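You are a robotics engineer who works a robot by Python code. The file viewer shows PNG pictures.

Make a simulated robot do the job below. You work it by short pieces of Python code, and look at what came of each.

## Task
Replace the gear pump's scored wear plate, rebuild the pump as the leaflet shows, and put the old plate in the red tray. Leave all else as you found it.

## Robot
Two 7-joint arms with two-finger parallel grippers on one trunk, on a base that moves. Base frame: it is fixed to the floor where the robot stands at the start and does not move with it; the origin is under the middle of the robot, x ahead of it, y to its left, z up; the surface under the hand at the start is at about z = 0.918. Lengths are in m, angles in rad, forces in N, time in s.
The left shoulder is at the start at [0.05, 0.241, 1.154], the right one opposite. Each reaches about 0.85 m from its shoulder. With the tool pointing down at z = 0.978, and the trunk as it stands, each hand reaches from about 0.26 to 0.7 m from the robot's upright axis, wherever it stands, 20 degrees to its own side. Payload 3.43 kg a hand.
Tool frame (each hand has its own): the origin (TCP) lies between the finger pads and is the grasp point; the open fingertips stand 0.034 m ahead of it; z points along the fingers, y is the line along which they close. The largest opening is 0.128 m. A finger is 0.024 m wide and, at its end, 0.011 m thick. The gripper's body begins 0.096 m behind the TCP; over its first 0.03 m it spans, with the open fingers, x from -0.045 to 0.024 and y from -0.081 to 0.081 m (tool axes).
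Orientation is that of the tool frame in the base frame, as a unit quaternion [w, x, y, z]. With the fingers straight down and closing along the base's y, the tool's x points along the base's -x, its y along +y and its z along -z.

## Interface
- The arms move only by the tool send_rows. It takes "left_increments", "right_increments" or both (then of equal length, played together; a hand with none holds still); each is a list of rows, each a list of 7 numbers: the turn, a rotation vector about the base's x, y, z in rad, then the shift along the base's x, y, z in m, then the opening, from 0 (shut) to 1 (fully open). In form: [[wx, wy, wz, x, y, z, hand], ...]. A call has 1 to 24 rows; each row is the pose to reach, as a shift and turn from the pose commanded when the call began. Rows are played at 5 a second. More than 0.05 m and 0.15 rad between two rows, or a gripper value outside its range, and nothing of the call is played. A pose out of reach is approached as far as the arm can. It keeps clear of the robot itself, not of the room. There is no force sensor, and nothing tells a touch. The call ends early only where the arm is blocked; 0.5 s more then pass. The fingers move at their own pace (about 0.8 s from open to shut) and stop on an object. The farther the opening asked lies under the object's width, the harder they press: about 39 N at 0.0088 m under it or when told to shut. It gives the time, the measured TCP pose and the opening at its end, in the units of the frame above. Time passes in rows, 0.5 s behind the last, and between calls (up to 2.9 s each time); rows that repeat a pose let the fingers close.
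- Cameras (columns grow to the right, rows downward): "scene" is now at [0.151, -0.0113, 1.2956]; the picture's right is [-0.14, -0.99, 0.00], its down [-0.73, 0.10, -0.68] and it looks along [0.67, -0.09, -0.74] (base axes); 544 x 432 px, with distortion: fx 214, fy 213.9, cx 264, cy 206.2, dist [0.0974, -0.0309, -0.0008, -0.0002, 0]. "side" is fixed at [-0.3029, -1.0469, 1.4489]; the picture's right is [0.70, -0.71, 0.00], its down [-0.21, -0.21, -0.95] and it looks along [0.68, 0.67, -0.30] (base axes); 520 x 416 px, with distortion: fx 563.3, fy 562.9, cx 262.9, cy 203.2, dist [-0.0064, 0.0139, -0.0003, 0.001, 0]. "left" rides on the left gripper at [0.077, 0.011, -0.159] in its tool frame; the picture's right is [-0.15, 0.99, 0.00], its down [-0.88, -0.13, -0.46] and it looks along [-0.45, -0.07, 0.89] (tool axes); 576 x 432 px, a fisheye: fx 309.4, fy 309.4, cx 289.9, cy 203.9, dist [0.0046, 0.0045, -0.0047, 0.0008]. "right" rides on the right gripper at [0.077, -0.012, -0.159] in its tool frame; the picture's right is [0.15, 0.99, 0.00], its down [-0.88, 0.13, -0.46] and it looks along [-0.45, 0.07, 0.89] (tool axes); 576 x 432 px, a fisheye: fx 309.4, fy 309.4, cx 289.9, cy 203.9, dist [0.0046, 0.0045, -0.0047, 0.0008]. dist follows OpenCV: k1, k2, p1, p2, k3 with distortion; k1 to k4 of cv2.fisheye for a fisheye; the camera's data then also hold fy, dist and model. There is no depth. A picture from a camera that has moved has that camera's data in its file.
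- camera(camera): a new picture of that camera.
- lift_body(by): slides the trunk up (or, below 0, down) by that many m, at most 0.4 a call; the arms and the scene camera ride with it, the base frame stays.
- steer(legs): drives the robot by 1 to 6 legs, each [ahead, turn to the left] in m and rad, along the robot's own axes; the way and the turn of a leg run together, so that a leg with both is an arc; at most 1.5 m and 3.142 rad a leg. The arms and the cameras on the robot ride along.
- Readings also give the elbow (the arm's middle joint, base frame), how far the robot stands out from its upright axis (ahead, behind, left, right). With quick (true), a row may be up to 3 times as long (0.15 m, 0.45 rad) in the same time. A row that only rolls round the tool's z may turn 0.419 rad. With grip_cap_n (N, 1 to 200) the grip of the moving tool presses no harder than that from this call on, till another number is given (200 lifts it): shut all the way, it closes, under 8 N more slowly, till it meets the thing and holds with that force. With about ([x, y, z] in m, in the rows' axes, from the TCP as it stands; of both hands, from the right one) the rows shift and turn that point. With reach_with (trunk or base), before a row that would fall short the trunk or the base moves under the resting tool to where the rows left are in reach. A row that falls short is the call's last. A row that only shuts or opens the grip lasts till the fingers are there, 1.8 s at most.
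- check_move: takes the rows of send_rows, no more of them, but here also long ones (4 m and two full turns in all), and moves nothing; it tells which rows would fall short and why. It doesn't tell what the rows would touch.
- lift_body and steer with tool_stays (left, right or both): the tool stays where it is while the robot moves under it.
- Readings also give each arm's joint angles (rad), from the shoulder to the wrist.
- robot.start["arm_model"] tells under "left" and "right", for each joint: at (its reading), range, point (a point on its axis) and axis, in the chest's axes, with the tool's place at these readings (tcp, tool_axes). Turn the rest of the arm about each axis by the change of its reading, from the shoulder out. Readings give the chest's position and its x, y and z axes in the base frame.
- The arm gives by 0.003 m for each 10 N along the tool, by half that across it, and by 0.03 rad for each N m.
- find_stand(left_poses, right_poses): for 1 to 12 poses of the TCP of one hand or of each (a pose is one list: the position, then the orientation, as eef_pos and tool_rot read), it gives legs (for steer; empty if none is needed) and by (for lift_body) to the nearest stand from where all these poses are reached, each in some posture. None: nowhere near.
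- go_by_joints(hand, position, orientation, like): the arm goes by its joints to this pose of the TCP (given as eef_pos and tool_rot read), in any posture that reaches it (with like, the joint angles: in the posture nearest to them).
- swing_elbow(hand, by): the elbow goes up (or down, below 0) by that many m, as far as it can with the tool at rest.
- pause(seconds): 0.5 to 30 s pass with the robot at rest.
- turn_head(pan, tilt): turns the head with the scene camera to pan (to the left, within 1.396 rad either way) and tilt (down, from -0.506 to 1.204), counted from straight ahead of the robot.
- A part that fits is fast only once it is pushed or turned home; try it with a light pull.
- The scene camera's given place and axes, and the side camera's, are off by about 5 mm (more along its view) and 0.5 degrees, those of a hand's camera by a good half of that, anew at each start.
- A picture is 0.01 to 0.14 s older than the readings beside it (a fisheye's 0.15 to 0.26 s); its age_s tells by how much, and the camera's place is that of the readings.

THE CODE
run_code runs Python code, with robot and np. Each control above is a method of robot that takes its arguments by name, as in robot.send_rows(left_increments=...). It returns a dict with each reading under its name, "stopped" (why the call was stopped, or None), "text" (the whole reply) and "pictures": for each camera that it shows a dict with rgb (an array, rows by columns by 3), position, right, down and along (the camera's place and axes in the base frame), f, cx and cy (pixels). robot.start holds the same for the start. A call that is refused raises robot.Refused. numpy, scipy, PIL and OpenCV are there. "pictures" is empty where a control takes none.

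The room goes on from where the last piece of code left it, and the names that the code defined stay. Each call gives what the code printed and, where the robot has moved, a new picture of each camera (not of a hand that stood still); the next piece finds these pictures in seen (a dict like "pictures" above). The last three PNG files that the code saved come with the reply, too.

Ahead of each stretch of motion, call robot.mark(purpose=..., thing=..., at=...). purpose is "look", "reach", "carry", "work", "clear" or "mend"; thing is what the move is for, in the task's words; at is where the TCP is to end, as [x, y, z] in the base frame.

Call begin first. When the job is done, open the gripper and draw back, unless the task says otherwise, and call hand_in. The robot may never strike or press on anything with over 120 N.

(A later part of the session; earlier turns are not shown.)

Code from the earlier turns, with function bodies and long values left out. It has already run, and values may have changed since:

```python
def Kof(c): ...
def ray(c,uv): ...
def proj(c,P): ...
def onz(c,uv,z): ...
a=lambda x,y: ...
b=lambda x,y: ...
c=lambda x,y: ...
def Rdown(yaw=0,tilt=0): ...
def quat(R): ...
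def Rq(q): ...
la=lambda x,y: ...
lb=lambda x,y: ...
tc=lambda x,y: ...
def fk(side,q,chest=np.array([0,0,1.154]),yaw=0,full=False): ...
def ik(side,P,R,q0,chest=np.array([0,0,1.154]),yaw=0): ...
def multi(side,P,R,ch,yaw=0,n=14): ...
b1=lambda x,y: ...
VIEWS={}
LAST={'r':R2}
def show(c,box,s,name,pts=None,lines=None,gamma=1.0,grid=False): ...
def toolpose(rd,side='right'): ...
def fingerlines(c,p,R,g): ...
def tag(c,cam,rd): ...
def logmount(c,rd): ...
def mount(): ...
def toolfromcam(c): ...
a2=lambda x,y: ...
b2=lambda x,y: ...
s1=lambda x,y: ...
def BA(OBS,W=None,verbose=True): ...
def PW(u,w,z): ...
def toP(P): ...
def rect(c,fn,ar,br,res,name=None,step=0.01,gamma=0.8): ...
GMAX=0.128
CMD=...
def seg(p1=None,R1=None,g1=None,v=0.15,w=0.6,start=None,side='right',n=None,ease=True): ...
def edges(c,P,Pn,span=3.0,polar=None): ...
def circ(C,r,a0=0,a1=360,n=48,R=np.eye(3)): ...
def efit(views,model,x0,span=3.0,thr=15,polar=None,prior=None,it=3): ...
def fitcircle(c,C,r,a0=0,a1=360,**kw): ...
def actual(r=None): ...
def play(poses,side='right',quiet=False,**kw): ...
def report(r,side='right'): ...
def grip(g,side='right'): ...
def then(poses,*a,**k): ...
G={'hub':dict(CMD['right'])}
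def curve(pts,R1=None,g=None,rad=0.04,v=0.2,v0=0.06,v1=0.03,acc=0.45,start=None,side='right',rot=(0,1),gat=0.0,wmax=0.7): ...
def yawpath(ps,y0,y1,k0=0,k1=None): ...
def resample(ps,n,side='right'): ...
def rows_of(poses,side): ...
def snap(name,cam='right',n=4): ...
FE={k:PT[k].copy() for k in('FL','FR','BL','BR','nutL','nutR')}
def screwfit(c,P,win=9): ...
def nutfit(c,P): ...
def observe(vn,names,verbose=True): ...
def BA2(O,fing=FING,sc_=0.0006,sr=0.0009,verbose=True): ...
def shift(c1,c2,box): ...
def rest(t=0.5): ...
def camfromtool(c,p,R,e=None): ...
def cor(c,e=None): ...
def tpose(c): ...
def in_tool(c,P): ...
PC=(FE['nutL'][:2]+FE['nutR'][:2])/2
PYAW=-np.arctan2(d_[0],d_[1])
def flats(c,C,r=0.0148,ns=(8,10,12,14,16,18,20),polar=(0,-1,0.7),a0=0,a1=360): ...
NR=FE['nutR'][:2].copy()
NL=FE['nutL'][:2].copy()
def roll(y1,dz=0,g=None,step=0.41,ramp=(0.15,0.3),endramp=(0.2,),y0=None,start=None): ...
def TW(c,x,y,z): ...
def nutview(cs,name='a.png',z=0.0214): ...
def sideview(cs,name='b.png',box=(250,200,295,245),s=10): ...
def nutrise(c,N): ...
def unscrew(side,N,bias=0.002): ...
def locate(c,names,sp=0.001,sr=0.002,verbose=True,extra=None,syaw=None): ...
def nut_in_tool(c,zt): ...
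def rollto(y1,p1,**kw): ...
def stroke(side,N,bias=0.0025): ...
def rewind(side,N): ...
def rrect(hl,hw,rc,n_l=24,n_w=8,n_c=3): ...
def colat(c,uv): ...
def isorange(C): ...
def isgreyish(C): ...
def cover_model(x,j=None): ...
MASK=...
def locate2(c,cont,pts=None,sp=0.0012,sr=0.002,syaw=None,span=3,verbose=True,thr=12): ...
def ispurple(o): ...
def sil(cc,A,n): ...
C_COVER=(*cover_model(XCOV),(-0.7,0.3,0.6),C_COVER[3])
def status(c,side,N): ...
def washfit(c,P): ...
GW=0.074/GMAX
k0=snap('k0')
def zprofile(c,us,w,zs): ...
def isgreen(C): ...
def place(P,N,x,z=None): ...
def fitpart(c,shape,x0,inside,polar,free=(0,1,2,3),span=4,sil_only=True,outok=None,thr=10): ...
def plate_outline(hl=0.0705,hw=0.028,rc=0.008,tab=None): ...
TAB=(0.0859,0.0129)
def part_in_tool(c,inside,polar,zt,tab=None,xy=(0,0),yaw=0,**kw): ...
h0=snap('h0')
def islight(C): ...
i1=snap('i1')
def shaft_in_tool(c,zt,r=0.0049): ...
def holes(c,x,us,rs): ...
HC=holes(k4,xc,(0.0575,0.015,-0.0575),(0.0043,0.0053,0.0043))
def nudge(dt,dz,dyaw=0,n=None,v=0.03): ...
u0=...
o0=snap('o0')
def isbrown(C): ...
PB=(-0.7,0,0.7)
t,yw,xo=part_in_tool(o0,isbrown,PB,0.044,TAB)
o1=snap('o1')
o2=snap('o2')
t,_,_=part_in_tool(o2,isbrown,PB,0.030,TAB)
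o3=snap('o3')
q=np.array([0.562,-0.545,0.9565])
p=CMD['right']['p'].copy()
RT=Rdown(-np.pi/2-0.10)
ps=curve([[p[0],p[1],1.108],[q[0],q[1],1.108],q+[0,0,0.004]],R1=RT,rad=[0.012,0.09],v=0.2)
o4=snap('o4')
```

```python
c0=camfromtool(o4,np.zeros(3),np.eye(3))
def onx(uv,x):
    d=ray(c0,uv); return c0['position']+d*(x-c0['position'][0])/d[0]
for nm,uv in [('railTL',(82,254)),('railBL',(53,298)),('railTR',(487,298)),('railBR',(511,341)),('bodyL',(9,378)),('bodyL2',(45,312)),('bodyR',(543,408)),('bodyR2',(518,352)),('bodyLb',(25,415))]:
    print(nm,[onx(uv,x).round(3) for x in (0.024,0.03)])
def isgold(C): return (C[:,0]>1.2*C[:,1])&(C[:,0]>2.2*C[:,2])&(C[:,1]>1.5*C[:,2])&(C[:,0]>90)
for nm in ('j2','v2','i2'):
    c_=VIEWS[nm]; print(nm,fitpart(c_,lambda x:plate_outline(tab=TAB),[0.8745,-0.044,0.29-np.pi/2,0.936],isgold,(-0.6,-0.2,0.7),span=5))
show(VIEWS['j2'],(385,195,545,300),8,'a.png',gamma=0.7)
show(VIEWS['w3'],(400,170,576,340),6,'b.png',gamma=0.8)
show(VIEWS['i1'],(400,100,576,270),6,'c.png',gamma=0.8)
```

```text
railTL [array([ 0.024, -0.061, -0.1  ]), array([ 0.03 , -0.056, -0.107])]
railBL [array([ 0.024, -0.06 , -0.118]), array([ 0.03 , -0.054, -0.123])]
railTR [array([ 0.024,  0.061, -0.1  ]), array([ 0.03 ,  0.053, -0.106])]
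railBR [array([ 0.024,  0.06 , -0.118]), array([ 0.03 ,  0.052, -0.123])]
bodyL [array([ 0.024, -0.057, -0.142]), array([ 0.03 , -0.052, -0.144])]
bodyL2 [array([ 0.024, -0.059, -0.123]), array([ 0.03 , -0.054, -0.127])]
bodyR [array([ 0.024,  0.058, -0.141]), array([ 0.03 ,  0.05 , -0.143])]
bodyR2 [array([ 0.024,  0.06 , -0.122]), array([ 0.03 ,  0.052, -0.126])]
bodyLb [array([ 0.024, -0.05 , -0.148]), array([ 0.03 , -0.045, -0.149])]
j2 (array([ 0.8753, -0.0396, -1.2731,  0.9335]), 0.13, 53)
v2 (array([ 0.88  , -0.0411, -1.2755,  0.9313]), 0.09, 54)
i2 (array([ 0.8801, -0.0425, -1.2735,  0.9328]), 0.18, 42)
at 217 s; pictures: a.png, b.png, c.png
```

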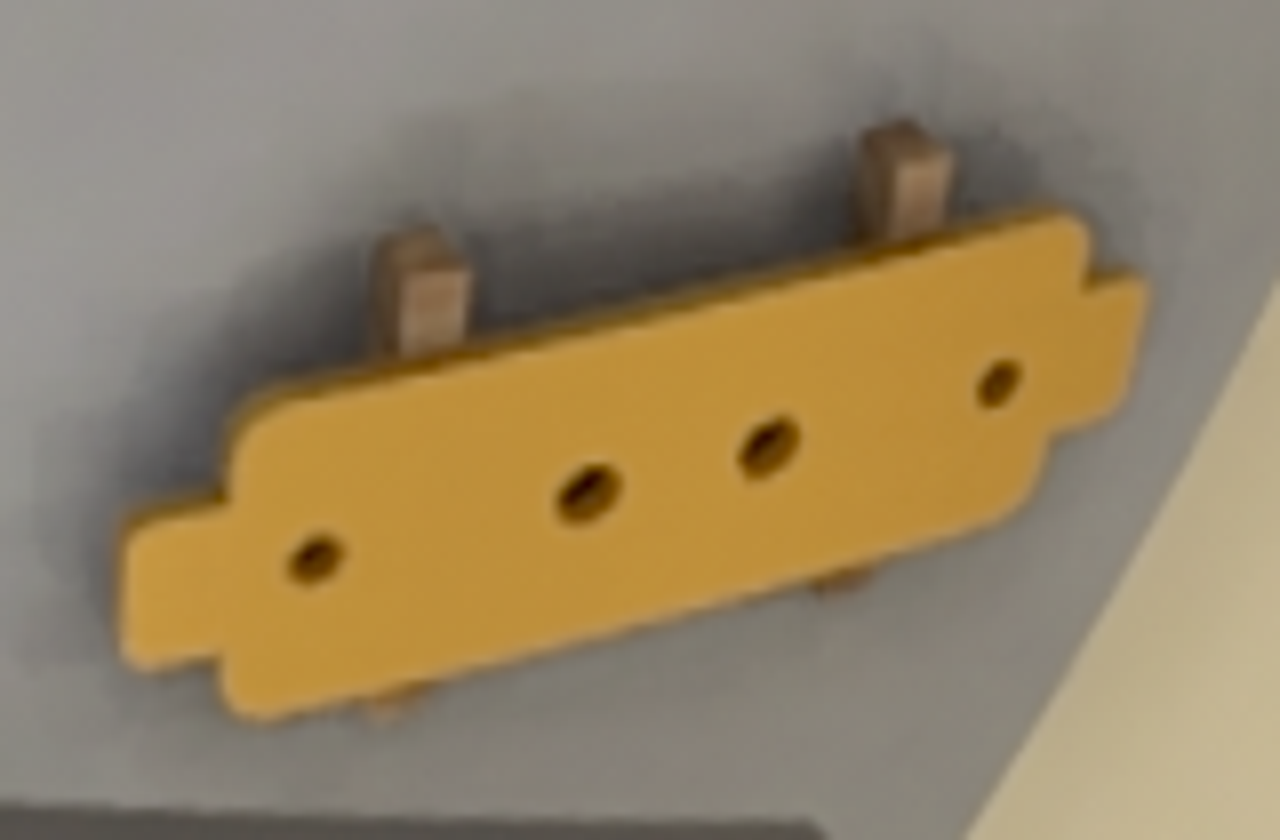

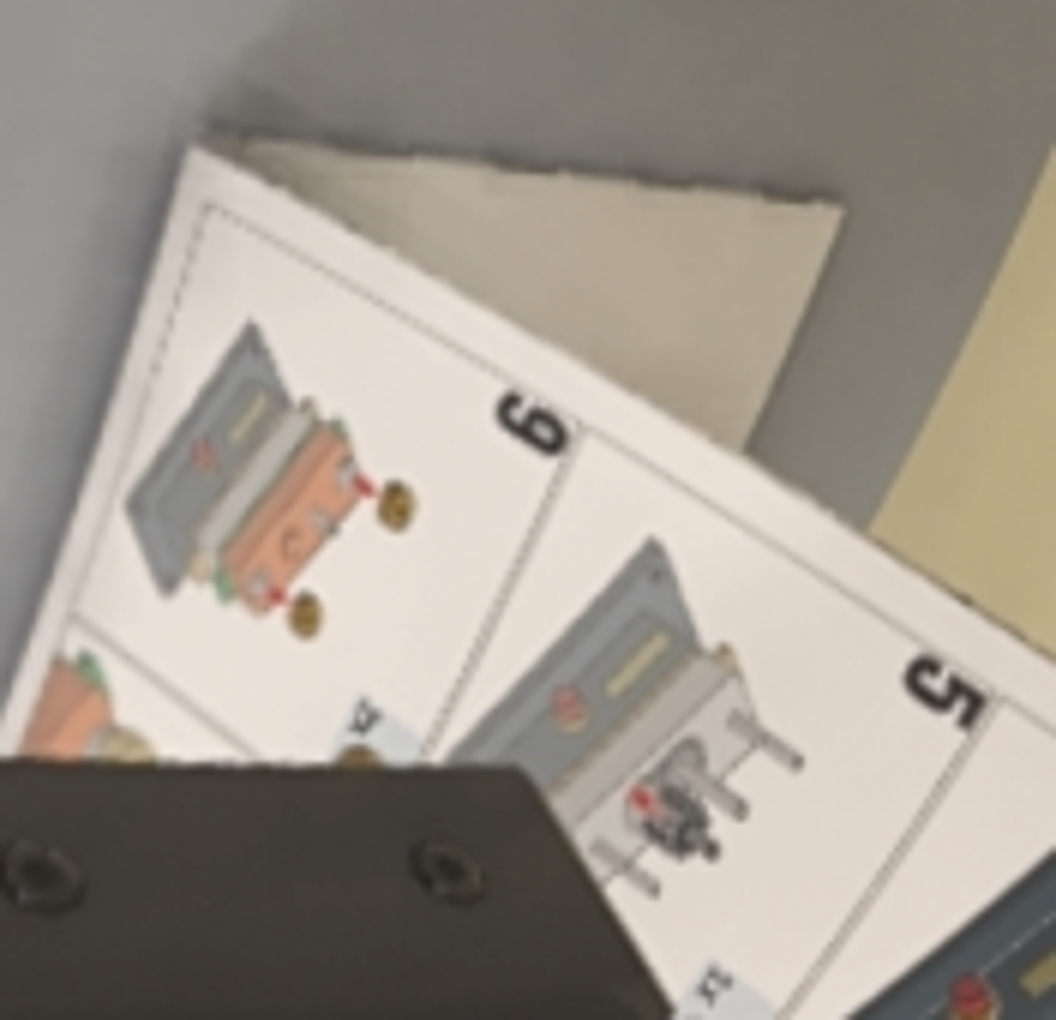

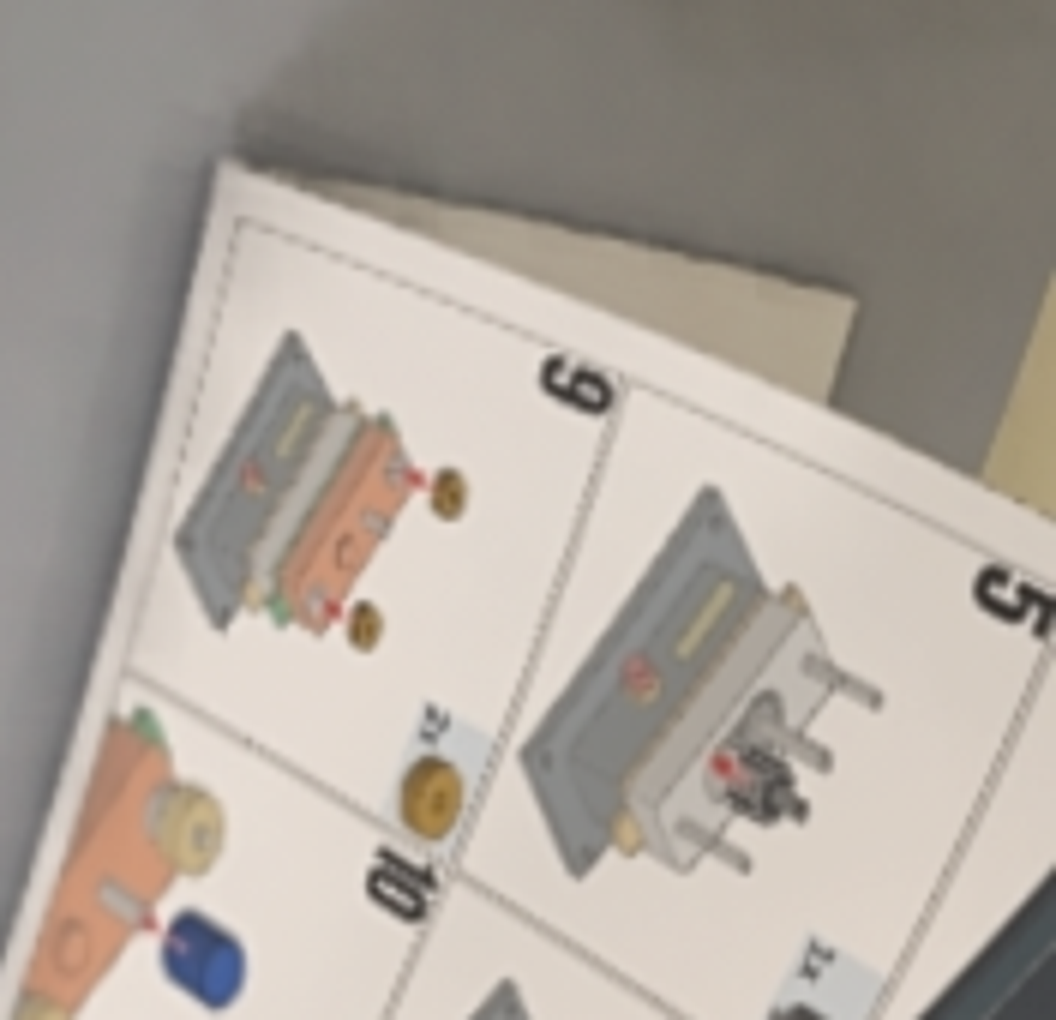

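```python
TAU=np.radians(35); NPY=0.297; NPC=np.array([0.876,-0.040,0.935])
RG=Rdown(NPY-np.pi,-TAU); print(RG)
# fingers' lowest corner 4 mm under the plate; middle of the contact on the plate's middle
low=np.array([-0.012,0,0.034]); dirn=np.array([np.cos(NPY),np.sin(NPY),0])
h=0.0065; mid=(h/np.tan(TAU)-h*np.tan(TAU))/2
corner=NPC-dirn*mid+[0,0,-0.009]; PG0=corner-RG@low; print('grasp TCP',PG0,mid,(RG@low))
ch=np.array([0.124,0,1.154])
def handpts(p,R,g):
    P=[];
    for sy in(-1,1):
        for z in(0.034,0,-0.05): 
            for x in(-0.012,0.012): P.append(([x,sy*(g/2+0.012),z],0.005))
        for x in(-0.045,0.024):
            for z in(-0.096,-0.13,-0.17): P.append(([x,sy*0.062,z],0.003))
    P+=[([0.085,-0.012,-0.175],0.04),([0,0,-0.19],0.05),([0,0,-0.24],0.06)]
    return np.array([p+R@np.array(a) for a,_ in P]),np.array([b for _,b in P])
LQ=np.array([[0.72,-0.163,0.918],[0.873,-0.158,1.182],[0.884,-0.58,1.182],[0.733,-0.585,0.918]])
a_,b_=np.meshgrid(np.linspace(0,1,50),np.linspace(0,1,70)); LP=(LQ[0]+a_[...,None]*(LQ[1]-LQ[0])+b_[...,None]*(LQ[3]-LQ[0])).reshape(-1,3)
OBST=np.vstack([np.r_[N_,z][None] for N_ in(NL,NR) for z in np.arange(0.97,1.048,0.004)]+[np.r_[HC[1][:2],z][None] for z in np.arange(0.94,1.012,0.004)])
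def audit(ps,q0,held=None):
    q=np.array(q0)
    for k,(p,R,g) in enumerate(ps):
        q,e_=ik('right',p,R,q,ch); pts=fk('right',q,ch,full=True)[2]; H,rad=handpts(p,R,g*GMAX)
        if held is not None: H=np.vstack([H,p+held@R.T]); rad=np.r_[rad,np.zeros(len(held))]
        F=np.array([pts[3]+(pts[5]-pts[3])*t for t in np.linspace(0,1,8)]); H=np.vstack([H,F]); rad=np.r_[rad,[0.055]*8]
        dl=(np.linalg.norm(H[:,None]-LP[None],axis=2).min(1)-rad).min(); do=(np.linalg.norm(H[:,None]-OBST[None],axis=2).min(1)-rad).min()
        print(k,p.round(3),q.round(2),'ik %.3f'%e_,'leaflet %.3f studs %.3f'%(dl,do))
p=CMD['right']['p'].copy()
st=(p,CMD['right']['R'],GW)
PRE=PG0+[0,0,0.028]
psN=curve([[p[0],p[1],1.115],[0.60,-0.20,1.125],[0.74,-0.075,1.08],PRE+[0,0,0.02]-dirn*0.01,PRE],R1=RG,rad=[0.08,0.08,0.06,0.01],v=0.2,v1=0.015,start=st,rot=(0.12,0.8))
audit(psN,LAST['r']['right_joint angles']); print(len(psN))
print(robot.check_move(right_increments=rows_of(psN[1::2]+[psN[-1],(PG0,RG,GW)],'right'))['text'])
```

```text
[[ 0.7833  0.2927  0.5485]
 [ 0.2397 -0.9562  0.1679]
 [ 0.5736  0.     -0.8192]]
grasp TCP [ 0.8645 -0.0435  0.9607] 0.0023658065227303163 [ 0.0092  0.0028 -0.0347]
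0 [ 0.562 -0.545  0.977] [ 2.04  1.32 -1.98  1.38 -1.47  1.64 -1.43] ik 0.000 leaflet 0.117 studs 0.209
1 [ 0.562 -0.545  1.013] [ 2.1   1.3  -1.95  1.35 -1.47  1.73 -1.44] ik 0.000 leaflet 0.129 studs 0.226
2 [ 0.562 -0.544  1.053] [ 2.16  1.26 -1.92  1.3  -1.46  1.82 -1.45] ik 0.000 leaflet 0.149 studs 0.248
3 [ 0.564 -0.531  1.089] [ 2.22  1.22 -1.89  1.27 -1.43  1.89 -1.38] ik 0.000 leaflet 0.165 studs 0.267
4 [ 0.567 -0.499  1.112] [ 2.25  1.2  -1.87  1.32 -1.38  1.91 -1.23] ik 0.000 leaflet 0.173 studs 0.241
5 [ 0.571 -0.461  1.117] [ 2.25  1.19 -1.85  1.41 -1.32  1.88 -1.04] ik 0.000 leaflet 0.171 studs 0.199
6 [ 0.576 -0.422  1.119] [ 2.25  1.18 -1.83  1.51 -1.27  1.81 -0.84] ik 0.000 leaflet 0.167 studs 0.155
7 [ 0.58  -0.383  1.12 ] [ 2.25  1.17 -1.82  1.6  -1.24  1.74 -0.64] ik 0.000 leaflet 0.163 studs 0.113
8 [ 0.584 -0.344  1.121] [ 2.25  1.14 -1.81  1.69 -1.22  1.66 -0.44] ik 0.000 leaflet 0.160 studs 0.074
9 [ 0.588 -0.305  1.122] [ 2.25  1.11 -1.81  1.77 -1.22  1.57 -0.23] ik 0.000 leaflet 0.157 studs 0.045
10 [ 0.593 -0.266  1.123] [ 2.25  1.06 -1.8   1.84 -1.24  1.48 -0.02] ik 0.000 leaflet 0.153 studs 0.032
11 [ 0.603 -0.228  1.122] [ 2.24  0.99 -1.8   1.88 -1.28  1.39  0.18] ik 0.000 leaflet 0.145 studs 0.055
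12 [ 0.62  -0.193  1.118] [ 2.22  0.9  -1.81  1.88 -1.34  1.31  0.37] ik 0.000 leaflet 0.129 studs 0.054
13 [ 0.644 -0.162  1.111] [ 2.19  0.8  -1.83  1.85 -1.41  1.23  0.53] ik 0.000 leaflet 0.106 studs 0.065
14 [ 0.672 -0.136  1.102] [ 2.15  0.7  -1.84  1.78 -1.47  1.17  0.66] ik 0.000 leaflet 0.079 studs 0.092
15 [ 0.7   -0.11   1.093] [ 2.11  0.6  -1.86  1.69 -1.53  1.12  0.76] ik 0.000 leaflet 0.053 studs 0.109
16 [ 0.73  -0.088  1.081] [ 2.06  0.49 -1.87  1.57 -1.57  1.08  0.82] ik 0.000 leaflet 0.038 studs 0.110
17 [ 0.762 -0.072  1.065] [ 2.    0.4  -1.88  1.42 -1.58  1.04  0.78] ik 0.000 leaflet 0.040 studs 0.115
18 [ 0.795 -0.061  1.046] [ 1.92  0.31 -1.88  1.25 -1.57  1.01  0.7 ] ik 0.000 leaflet 0.045 studs 0.118
19 [ 0.827 -0.053  1.026] [ 1.85  0.22 -1.87  1.05 -1.55  0.98  0.59] ik 0.000 leaflet 0.039 studs 0.112
20 [ 0.851 -0.047  1.011] [ 1.78  0.13 -1.85  0.86 -1.52  0.96  0.49] ik 0.000 leaflet 0.031 studs 0.111
21 [ 0.861 -0.045  0.996] [ 1.74  0.09 -1.84  0.77 -1.52  0.95  0.44] ik 0.000 leaflet 0.027 studs 0.100
22 [ 0.864 -0.044  0.989] [ 1.72  0.07 -1.84  0.74 -1.51  0.94  0.42] ik 0.000 leaflet 0.028 studs 0.095
23
every row is in reach
at 217 s; pictures: scene, side
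```

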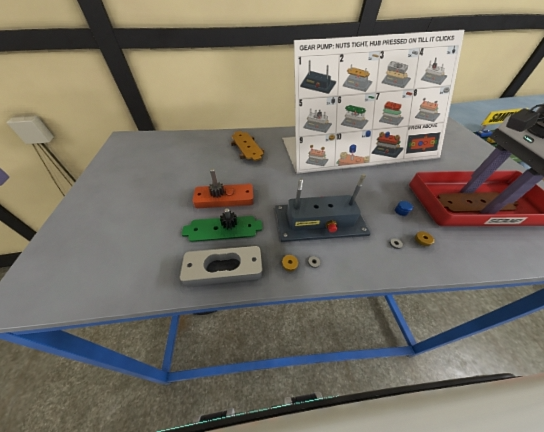

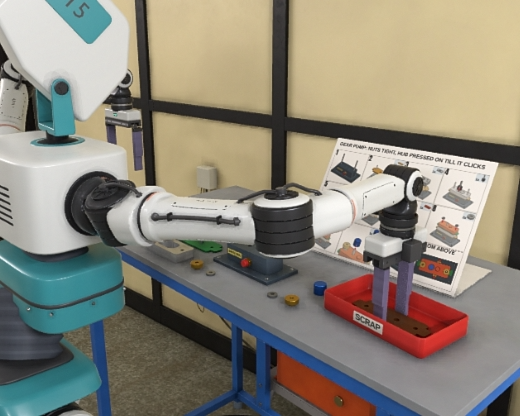

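```python
robot.mark(purpose='clear',thing='old wear plate',at=[0.562,-0.545,1.05])
play(grip(GW),quiet=True); o5=snap('o5',n=2); print(shift(o4,o5,(265,70,335,230)))
p=CMD['right']['p'].copy()
robot.mark(purpose='reach',thing='new wear plate',at=PG0.tolist())
psN=curve([[p[0],p[1],1.12],[0.60,-0.20,1.135],[0.73,-0.065,1.085],PRE+[0,0.002,0.02]-dirn*0.012,PRE],R1=RG,rad=[0.08,0.08,0.06,0.01],v=0.2,v1=0.012,acc=0.3,rot=(0.12,0.8))
r=play(psN); rest(); a0=snap('a0')
PGD=(-0.6,-0.2,0.7)
x=fitpart(a0,lambda x:plate_outline(tab=TAB),[NPC[0],NPC[1],NPY-np.pi/2,0.935],isgold,PGD,span=6); print(x)
show(a0,(170,20,410,300),4,'a.png',gamma=0.8,pts=fitpart.E)
```

```text
[0.7114 0.3633]
t=223.4 cmd [ 0.8645 -0.0435  0.9887] d(mm) [ 0.   0.9 -0.2] rd [-0.6  0.1 -1.2] drot [2.  2.9 2.6] gap 0.0739 q [ 1.73  0.07 -1.87  0.73 -1.48  0.93  0.41] chest z 1.1553
(array([ 0.8783, -0.0395, -1.2757,  0.934 ]), 0.21, 92)
at 224 s; pictures: scene, right, side, a.png
```

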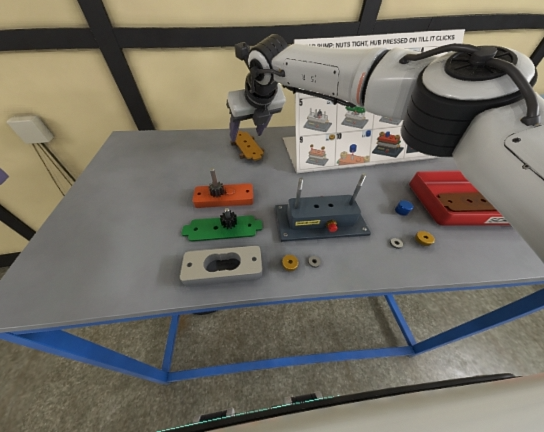

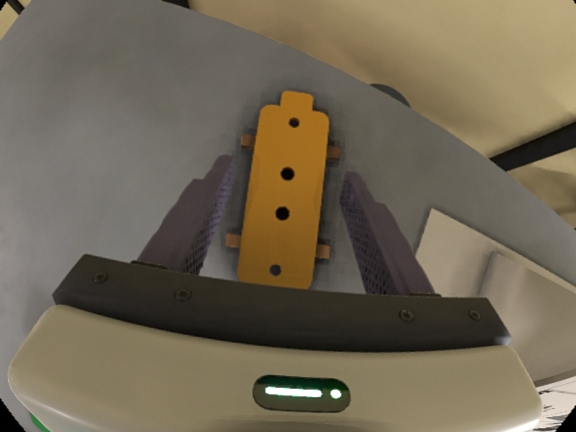

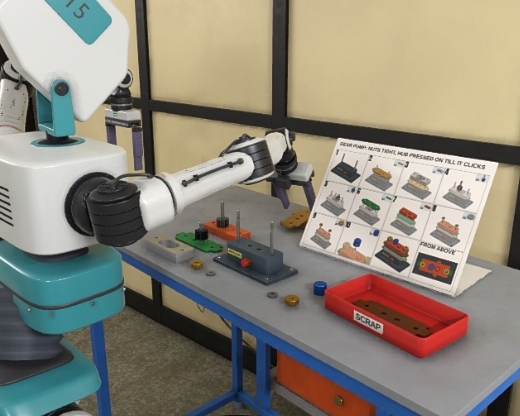

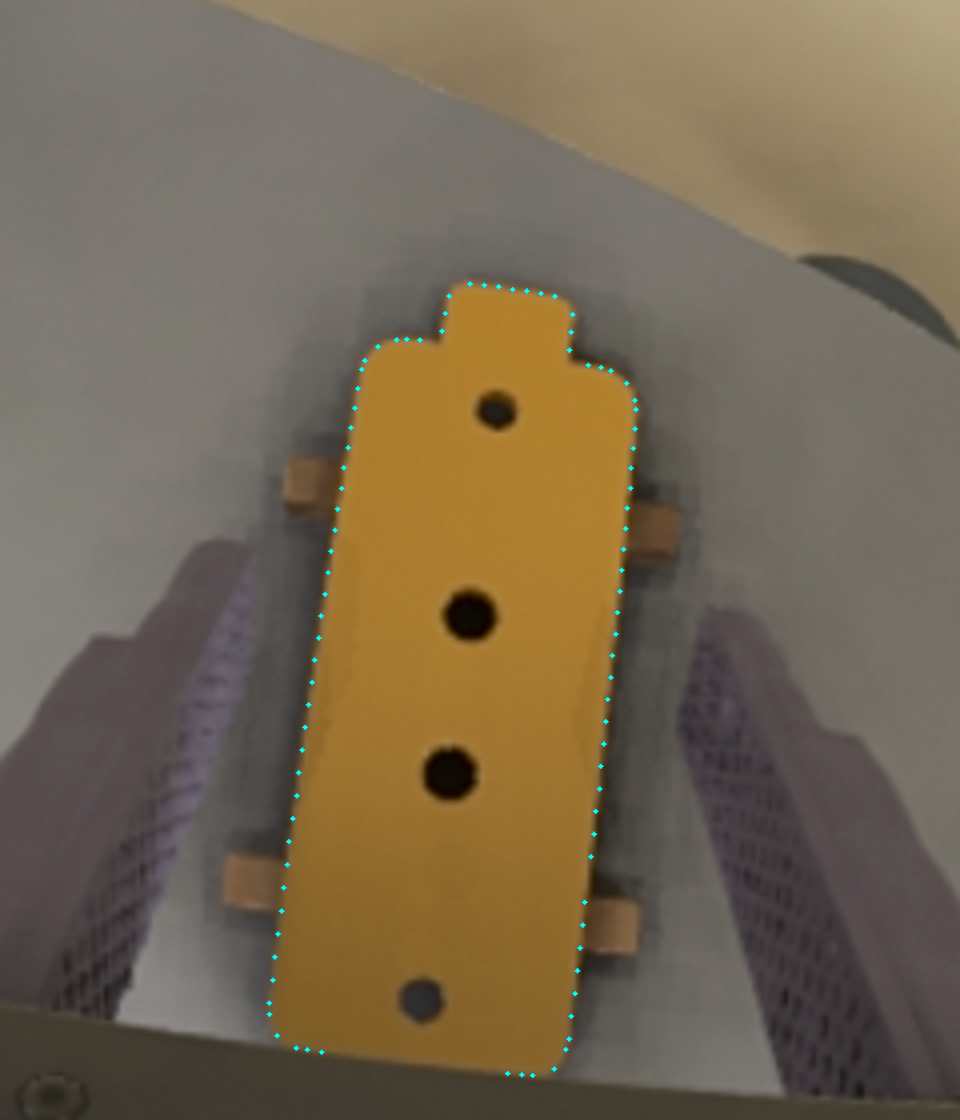

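```python
xN=x[0]; NPY=xN[2]+np.pi/2; RG=Rdown(NPY-np.pi,-TAU); dirn=np.array([np.cos(NPY),np.sin(NPY),0])
corner=np.r_[xN[:2],xN[3]]-dirn*mid+[0,0,-0.0095]; PG0=corner-RG@low
ps=seg(PG0+[0,0,0.002],RG,v=0.05); play(then(ps,PG0,n=1),quiet=True)
r=play(grip(0)); a1=snap('a1'); x1=fitpart(a1,lambda x:plate_outline(tab=TAB),xN,isgold,PGD,span=4); print(x1)
assert 0.053<r['right_finger_gap']<0.057
robot.mark(purpose='carry',thing='new wear plate',at=[PC[0],PC[1]-0.012,1.0])
r=play(seg(PG0+[0,0,0.03],v=0.06)); a2_=snap('a2'); x2=fitpart(a2_,lambda x:plate_outline(tab=TAB),xN+[0,0,0,0.03],isgold,PGD,span=4); print(x2)
print(shift(a1,a2_,(270,140,310,260)))
show(a2_,(170,20,410,300),4,'a.png',gamma=0.8,pts=fitpart.E)
```

```text
t=226.4 cmd [ 0.8668 -0.043   0.9592] d(mm) [ 0.4 -0.3 -0.1] rd [-0.7 -0.8 -0.4] drot [-0.9  1.3 -1.9] gap 0.0554 q [ 1.68  0.06 -1.88  0.71 -1.51  0.88  0.42] chest z 1.1553
(array([ 0.8775, -0.0398, -1.2774,  0.9347]), 0.19, 66)
t=227.5 cmd [ 0.8668 -0.043   0.9892] d(mm) [-0.2 -0.8 -1.9] rd [ 0.6 -0.4 -1.6] drot [-1.1  4.7 -1.4] gap 0.0554 q [ 1.72  0.05 -1.86  0.69 -1.48  0.94  0.39] chest z 1.1553
(array([ 0.8778, -0.0398, -1.2775,  0.9642]), 0.17, 70)
[ 0.1547 -0.0036]
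at 228 s; pictures: scene, right, side, a.png
```

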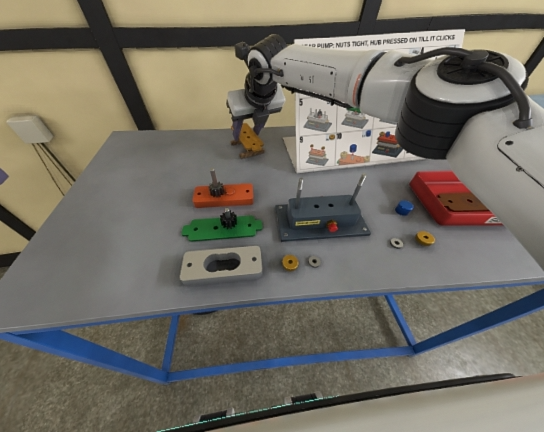

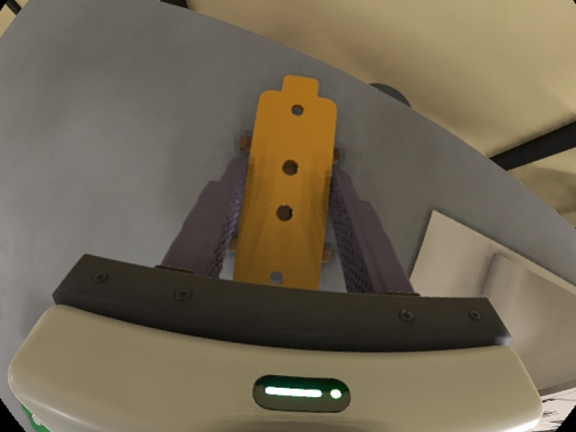

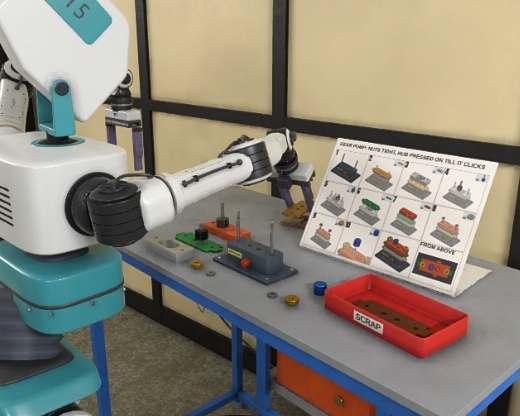

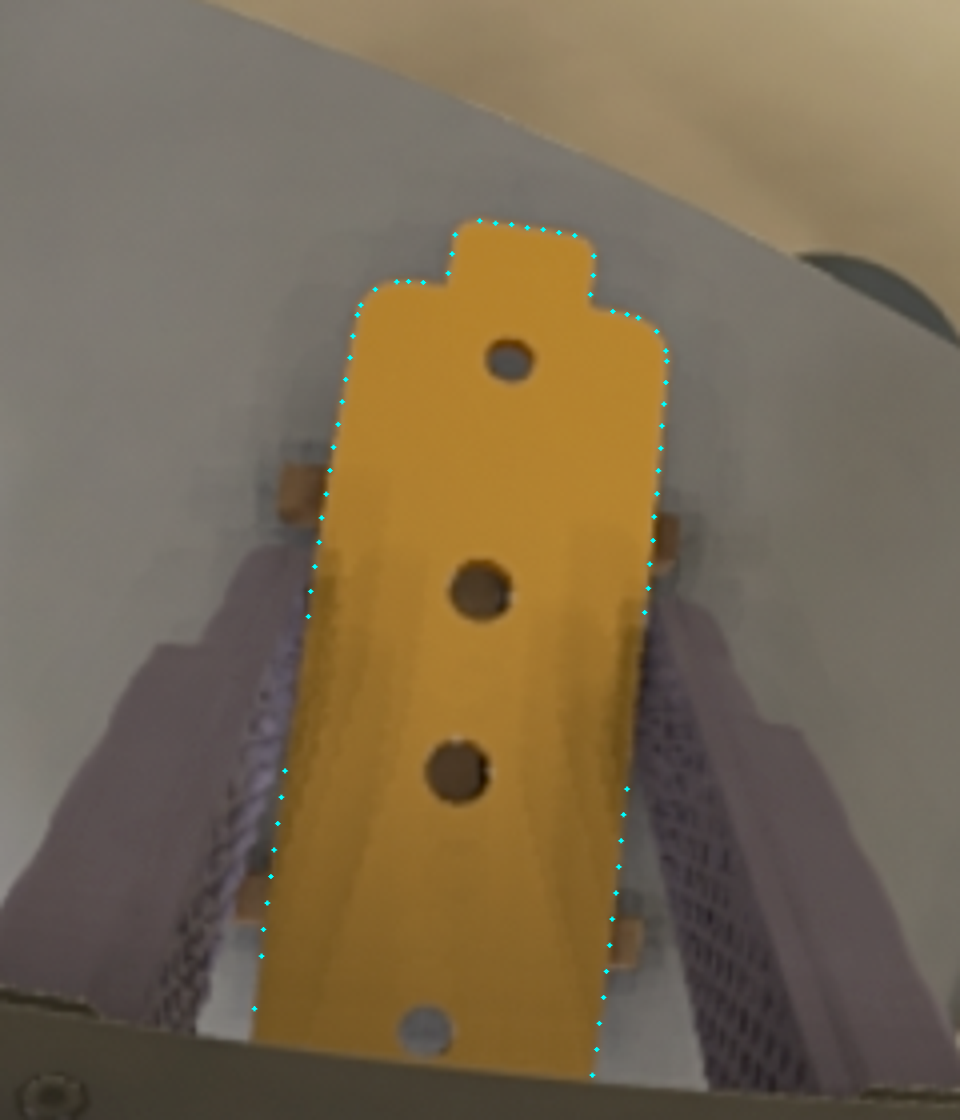

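```python
def isslate(C): return (C[:,2]>1.04*C[:,0])&(C.max(1)<110)&(C[:,1]>C[:,0])
def base_model(x,j=None):
    P,N=rrect(x[3],x[4],0.002,n_l=40,n_w=16,n_c=0); c_,s_=np.cos(x[2]),np.sin(x[2]); M=np.array([[c_,s_],[-s_,c_]])
    Q=P@M+x[:2]; Qn=(P+1e-4*N)@M+x[:2]; A=PW(Q[:,0],Q[:,1],x[5]);B=PW(Qn[:,0],Qn[:,1],x[5])
    return (A,B) if j is None else (A[MASK[j]],B[MASK[j]])
C_OLD=(*place(*plate_outline(tab=TAB),[PC[0],PC[1],PYAW,0.973]),PB,lambda cc,A,n,i,o:sil(cc,A,n)&isbrown(i)&~isbrown(o)&~ispurple(o)&(o.max(1)>25))
for c_ in(o0,o1): locate2(c_,[C_OLD],pts=['FL','BL','FR'])
locate2(k0,[C_COVER],pts=['FL','BL']); locate2(VIEWS['v10'],[C_COVER],pts=['FR','BR']); locate2(VIEWS['v3'],[C_COVER],pts=['FL','BL']);locate2(VIEWS['v2'],[C_COVER],pts=['FL','BL'])
bviews=[o0,u0,k0,h0,VIEWS['v10'],VIEWS['v3'],VIEWS['v2'],i1]
x0=np.array([0,0,0,0.092,0.047,0.928])
for it in range(2):
    MASK=[]
    for c_ in bviews:
        cc=cor(c_);A,B=base_model(x0); n_=(B-A)/1e-4; uv=proj(cc,A); d=proj(cc,B)-uv; d/=np.linalg.norm(d,axis=1)[:,None]; o=colat(c_,uv+3*d)
        MASK.append(sil(cc,A,n_)&isslate(colat(c_,uv-2.5*d))&isgreyish(o)&~ispurple(o)&(o.mean(1)>colat(c_,uv-2.5*d).mean(1)+12)&(uv[:,1]>4))
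    x0=efit(bviews,lambda x,j:base_model(x,j),x0,polar=(0.7,0.5,0.4),thr=6,prior=lambda x:[(x[5]-0.928)/0.001]); print(x0,efit.rms,efit.n,[int(m.sum()) for m in MASK])
XB=x0
C_BASE=(*base_model(XB),(0.7,0.5,0.4),lambda cc,A,n,i,o:sil(cc,A,n)&isslate(i)&isgreyish(o)&~ispurple(o)&(o.mean(1)>i.mean(1)+12))
for c_ in (o0,o1,u0,k0,h0):
    print([(toP(screwfit(c_,FE[k])[0])*1000).round(1).tolist() for k in('FL','BL','FR')])
# plate in the tool
def T_part(x): 
    c_,s_=np.cos(x[2]),np.sin(x[2]); return np.array([x[0],x[1],x[3]]),np.array([[c_,-s_,0],[s_,c_,0],[0,0,1.]])
def rel(c,x):
    p,R=tpose(c); o,Q=T_part(x); return R.T@(o-p),R.T@Q
def tool_for(relp,x):
    o,Q=T_part(x); R=Q@relp[1].T; return o-R@relp[0],R
RELN=rel(a2_,x2[0]); pH,RH=tool_for(RELN,[PC[0],PC[1],PYAW,1.0466+0.005+0.007]); print(pH,RH)
held=RELN[0]+np.array([[w_,u_,-0.005] for w_ in(-0.028,0.028) for u_ in np.linspace(-0.086,0.086,12)])@RELN[1].T
p=CMD['right']['p'].copy()
psB=curve([p+[-0.03,-0.006,0.045],[0.70,-0.075,1.115],[pH[0]+0.03,pH[1]+0.01,1.115],pH+[0,0,0.015],pH],R1=RH,rad=[0.03,0.06,0.03,0.008],v=0.16,v1=0.012,acc=0.3,rot=(0.3,0.85),wmax=0.6)
audit(psB,LAST['r']['right_joint angles'],held)
```

```text
pose-cmd [-1.3  1.1  0.  -0.4 -0.2 -0.1] sd [0.1 0.1 0.2 1.7 1.6 0.7] n [80] rms 0.76 pose [ 0.5574 -0.1758  1.018 ]
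pose-cmd [-1.2  0.6  1.8 -1.7 -0.5 -0.2] sd [0.1 0.1 0.2 2.  1.6 0.6] n [80] rms 0.79 pose [ 0.5583 -0.1771  1.0048]
pose-cmd [ 0.5  0.2  0.5 -0.7 -0.5 -2.7] sd [0.1 0.3 0.2 1.9 1.6 1. ] n [50] rms 0.48 pose [ 0.5591 -0.1767  1.0665]
pose-cmd [-0.2 -0.1  0.9  0.5  0.2  0.1] sd [0.2 0.3 0.6 2.  1.4 1.2] n [25] rms 0.48 pose [ 0.5545 -0.2356  1.0889]
pose-cmd [ 0.8 -0.7  0.8 -1.4 -0.3  0.7] sd [0.1 0.4 0.3 2.3 1.2 1. ] n [47] rms 0.48 pose [ 0.5601 -0.1651  1.0958]
pose-cmd [0.  1.1 0.3 1.9 0.8 2.4] sd [0.3 0.7 0.5 2.6 1.5 1.3] n [52] rms 0.36 pose [ 0.557  -0.1689  1.2003]
[ 0.0005  0.0001 -0.0019  0.0936  0.0493  0.9279] 0.3863603163383631 239 [32, 34, 32, 26, 18, 21, 37, 39]
[ 0.0008  0.0002 -0.0016  0.0936  0.0495  0.9278] 0.38120894264691463 285 [44, 44, 30, 27, 25, 27, 54, 48]
[[83.8, -39.3, 929.3], [83.9, 39.2, 929.3], [-84.3, -39.1, 929.3]]
[[83.8, -39.2, 929.3], [84.1, 39.0, 929.3], [-84.6, -39.2, 929.3]]
[[83.6, -39.2, 929.3], [84.0, 38.8, 929.3], [-75.3, -30.6, 929.3]]
[[83.7, -39.4, 929.3], [83.9, 38.7, 929.3], [-73.1, -32.9, 929.3]]
[[83.7, -39.2, 929.3], [83.7, 38.6, 929.3], [-91.1, -28.4, 929.3]]
[ 0.558  -0.1884  1.0836] [[ 0.037   0.999   0.0259]
 [ 0.8183 -0.0452  0.573 ]
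 [ 0.5736  0.     -0.8192]]
0 [ 0.857 -0.045  1.004] [ 1.76  0.1  -1.87  0.8  -1.5   0.95  0.46] ik 0.000 leaflet 0.029 studs 0.107
1 [ 0.84  -0.048  1.026] [ 1.83  0.16 -1.87  0.94 -1.51  0.98  0.53] ik 0.000 leaflet 0.040 studs 0.116
2 [ 0.817 -0.053  1.046] [ 1.9   0.24 -1.88  1.1  -1.52  1.    0.62] ik 0.000 leaflet 0.052 studs 0.120
3 [ 0.79  -0.058  1.062] [ 1.96  0.31 -1.88  1.25 -1.54  1.02  0.7 ] ik 0.000 leaflet 0.069 studs 0.116
4 [ 0.764 -0.063  1.077] [ 2.01  0.38 -1.86  1.39 -1.53  1.04  0.69] ik 0.000 leaflet 0.073 studs 0.119
5 [ 0.742 -0.067  1.09 ] [ 2.03  0.46 -1.83  1.47 -1.48  1.04  0.57] ik 0.000 leaflet 0.080 studs 0.111
6 [ 0.724 -0.073  1.099] [ 2.03  0.53 -1.79  1.53 -1.43  1.05  0.44] ik 0.000 leaflet 0.087 studs 0.093
7 [ 0.708 -0.08   1.105] [ 2.02  0.6  -1.75  1.57 -1.37  1.06  0.29] ik 0.000 leaflet 0.094 studs 0.079
8 [ 0.693 -0.088  1.11 ] [ 2.    0.65 -1.71  1.59 -1.3   1.09  0.13] ik 0.000 leaflet 0.101 studs 0.069
9 [ 0.679 -0.097  1.113] [ 1.98  0.71 -1.67  1.6  -1.23  1.12 -0.03] ik 0.000 leaflet 0.109 studs 0.066
10 [ 0.665 -0.107  1.115] [ 1.96  0.75 -1.63  1.61 -1.17  1.16 -0.19] ik 0.000 leaflet 0.116 studs 0.069
11 [ 0.652 -0.119  1.115] [ 1.94  0.79 -1.6   1.61 -1.1   1.22 -0.35] ik 0.000 leaflet 0.124 studs 0.068
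12 [ 0.638 -0.132  1.115] [ 1.92  0.83 -1.57  1.6  -1.04  1.28 -0.49] ik 0.000 leaflet 0.133 studs 0.063
13 [ 0.621 -0.148  1.115] [ 1.9   0.87 -1.54  1.6  -0.99  1.35 -0.64] ik 0.000 leaflet 0.145 studs 0.050
14 [ 0.6   -0.167  1.115] [ 1.89  0.93 -1.52  1.62 -0.94  1.42 -0.76] ik 0.000 leaflet 0.163 studs 0.041
15 [ 0.579 -0.181  1.109] [ 1.89  1.01 -1.51  1.7  -0.93  1.42 -0.76] ik 0.000 leaflet 0.178 studs 0.035
16 [ 0.562 -0.187  1.101] [ 1.88  1.07 -1.52  1.78 -0.93  1.41 -0.75] ik 0.000 leaflet 0.187 studs 0.034
17 [ 0.558 -0.188  1.089] [ 1.86  1.09 -1.52  1.81 -0.94  1.38 -0.76] ik 0.000 leaflet 0.185 studs 0.031
18 [ 0.558 -0.188  1.084] [ 1.85  1.1  -1.53  1.82 -0.95  1.37 -0.76] ik 0.000 leaflet 0.183 studs 0.029
at 228 s; pictures: none, as the robot has not moved
```

```python
psB=[(p_+[0,0,0.002*min(1,k/8)],R_,g_) for k,(p_,R_,g_) in enumerate(psB)]
r=play(psB); rest(); a3=snap('a3',n=6)
print(shift(a2_,a3,(270,140,310,260)))
show(a3,(170,20,410,300),4,'a.png',gamma=0.7)
s17=snap('s17','scene',6); show(s17,(270,140,400,250),9,'b.png',gamma=0.7)
d17=snap('d17','side',6); show(d17,(200,180,310,290),9,'c.png',gamma=0.8)
```

```text
t=231.8 cmd [ 0.558  -0.1884  1.0856] d(mm) [ 1.1 -0.2 -2.4] rd [-0.6 -0.7 -1.4] drot [ 0.5  2.9 -0.2] gap 0.0554 q [ 1.88  1.09 -1.56  1.82 -0.94  1.36 -0.77] chest z 1.1542
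[ 0.0056 -0.2011]
at 232 s; pictures: scene, right, side, a.png, b.png, c.png
```

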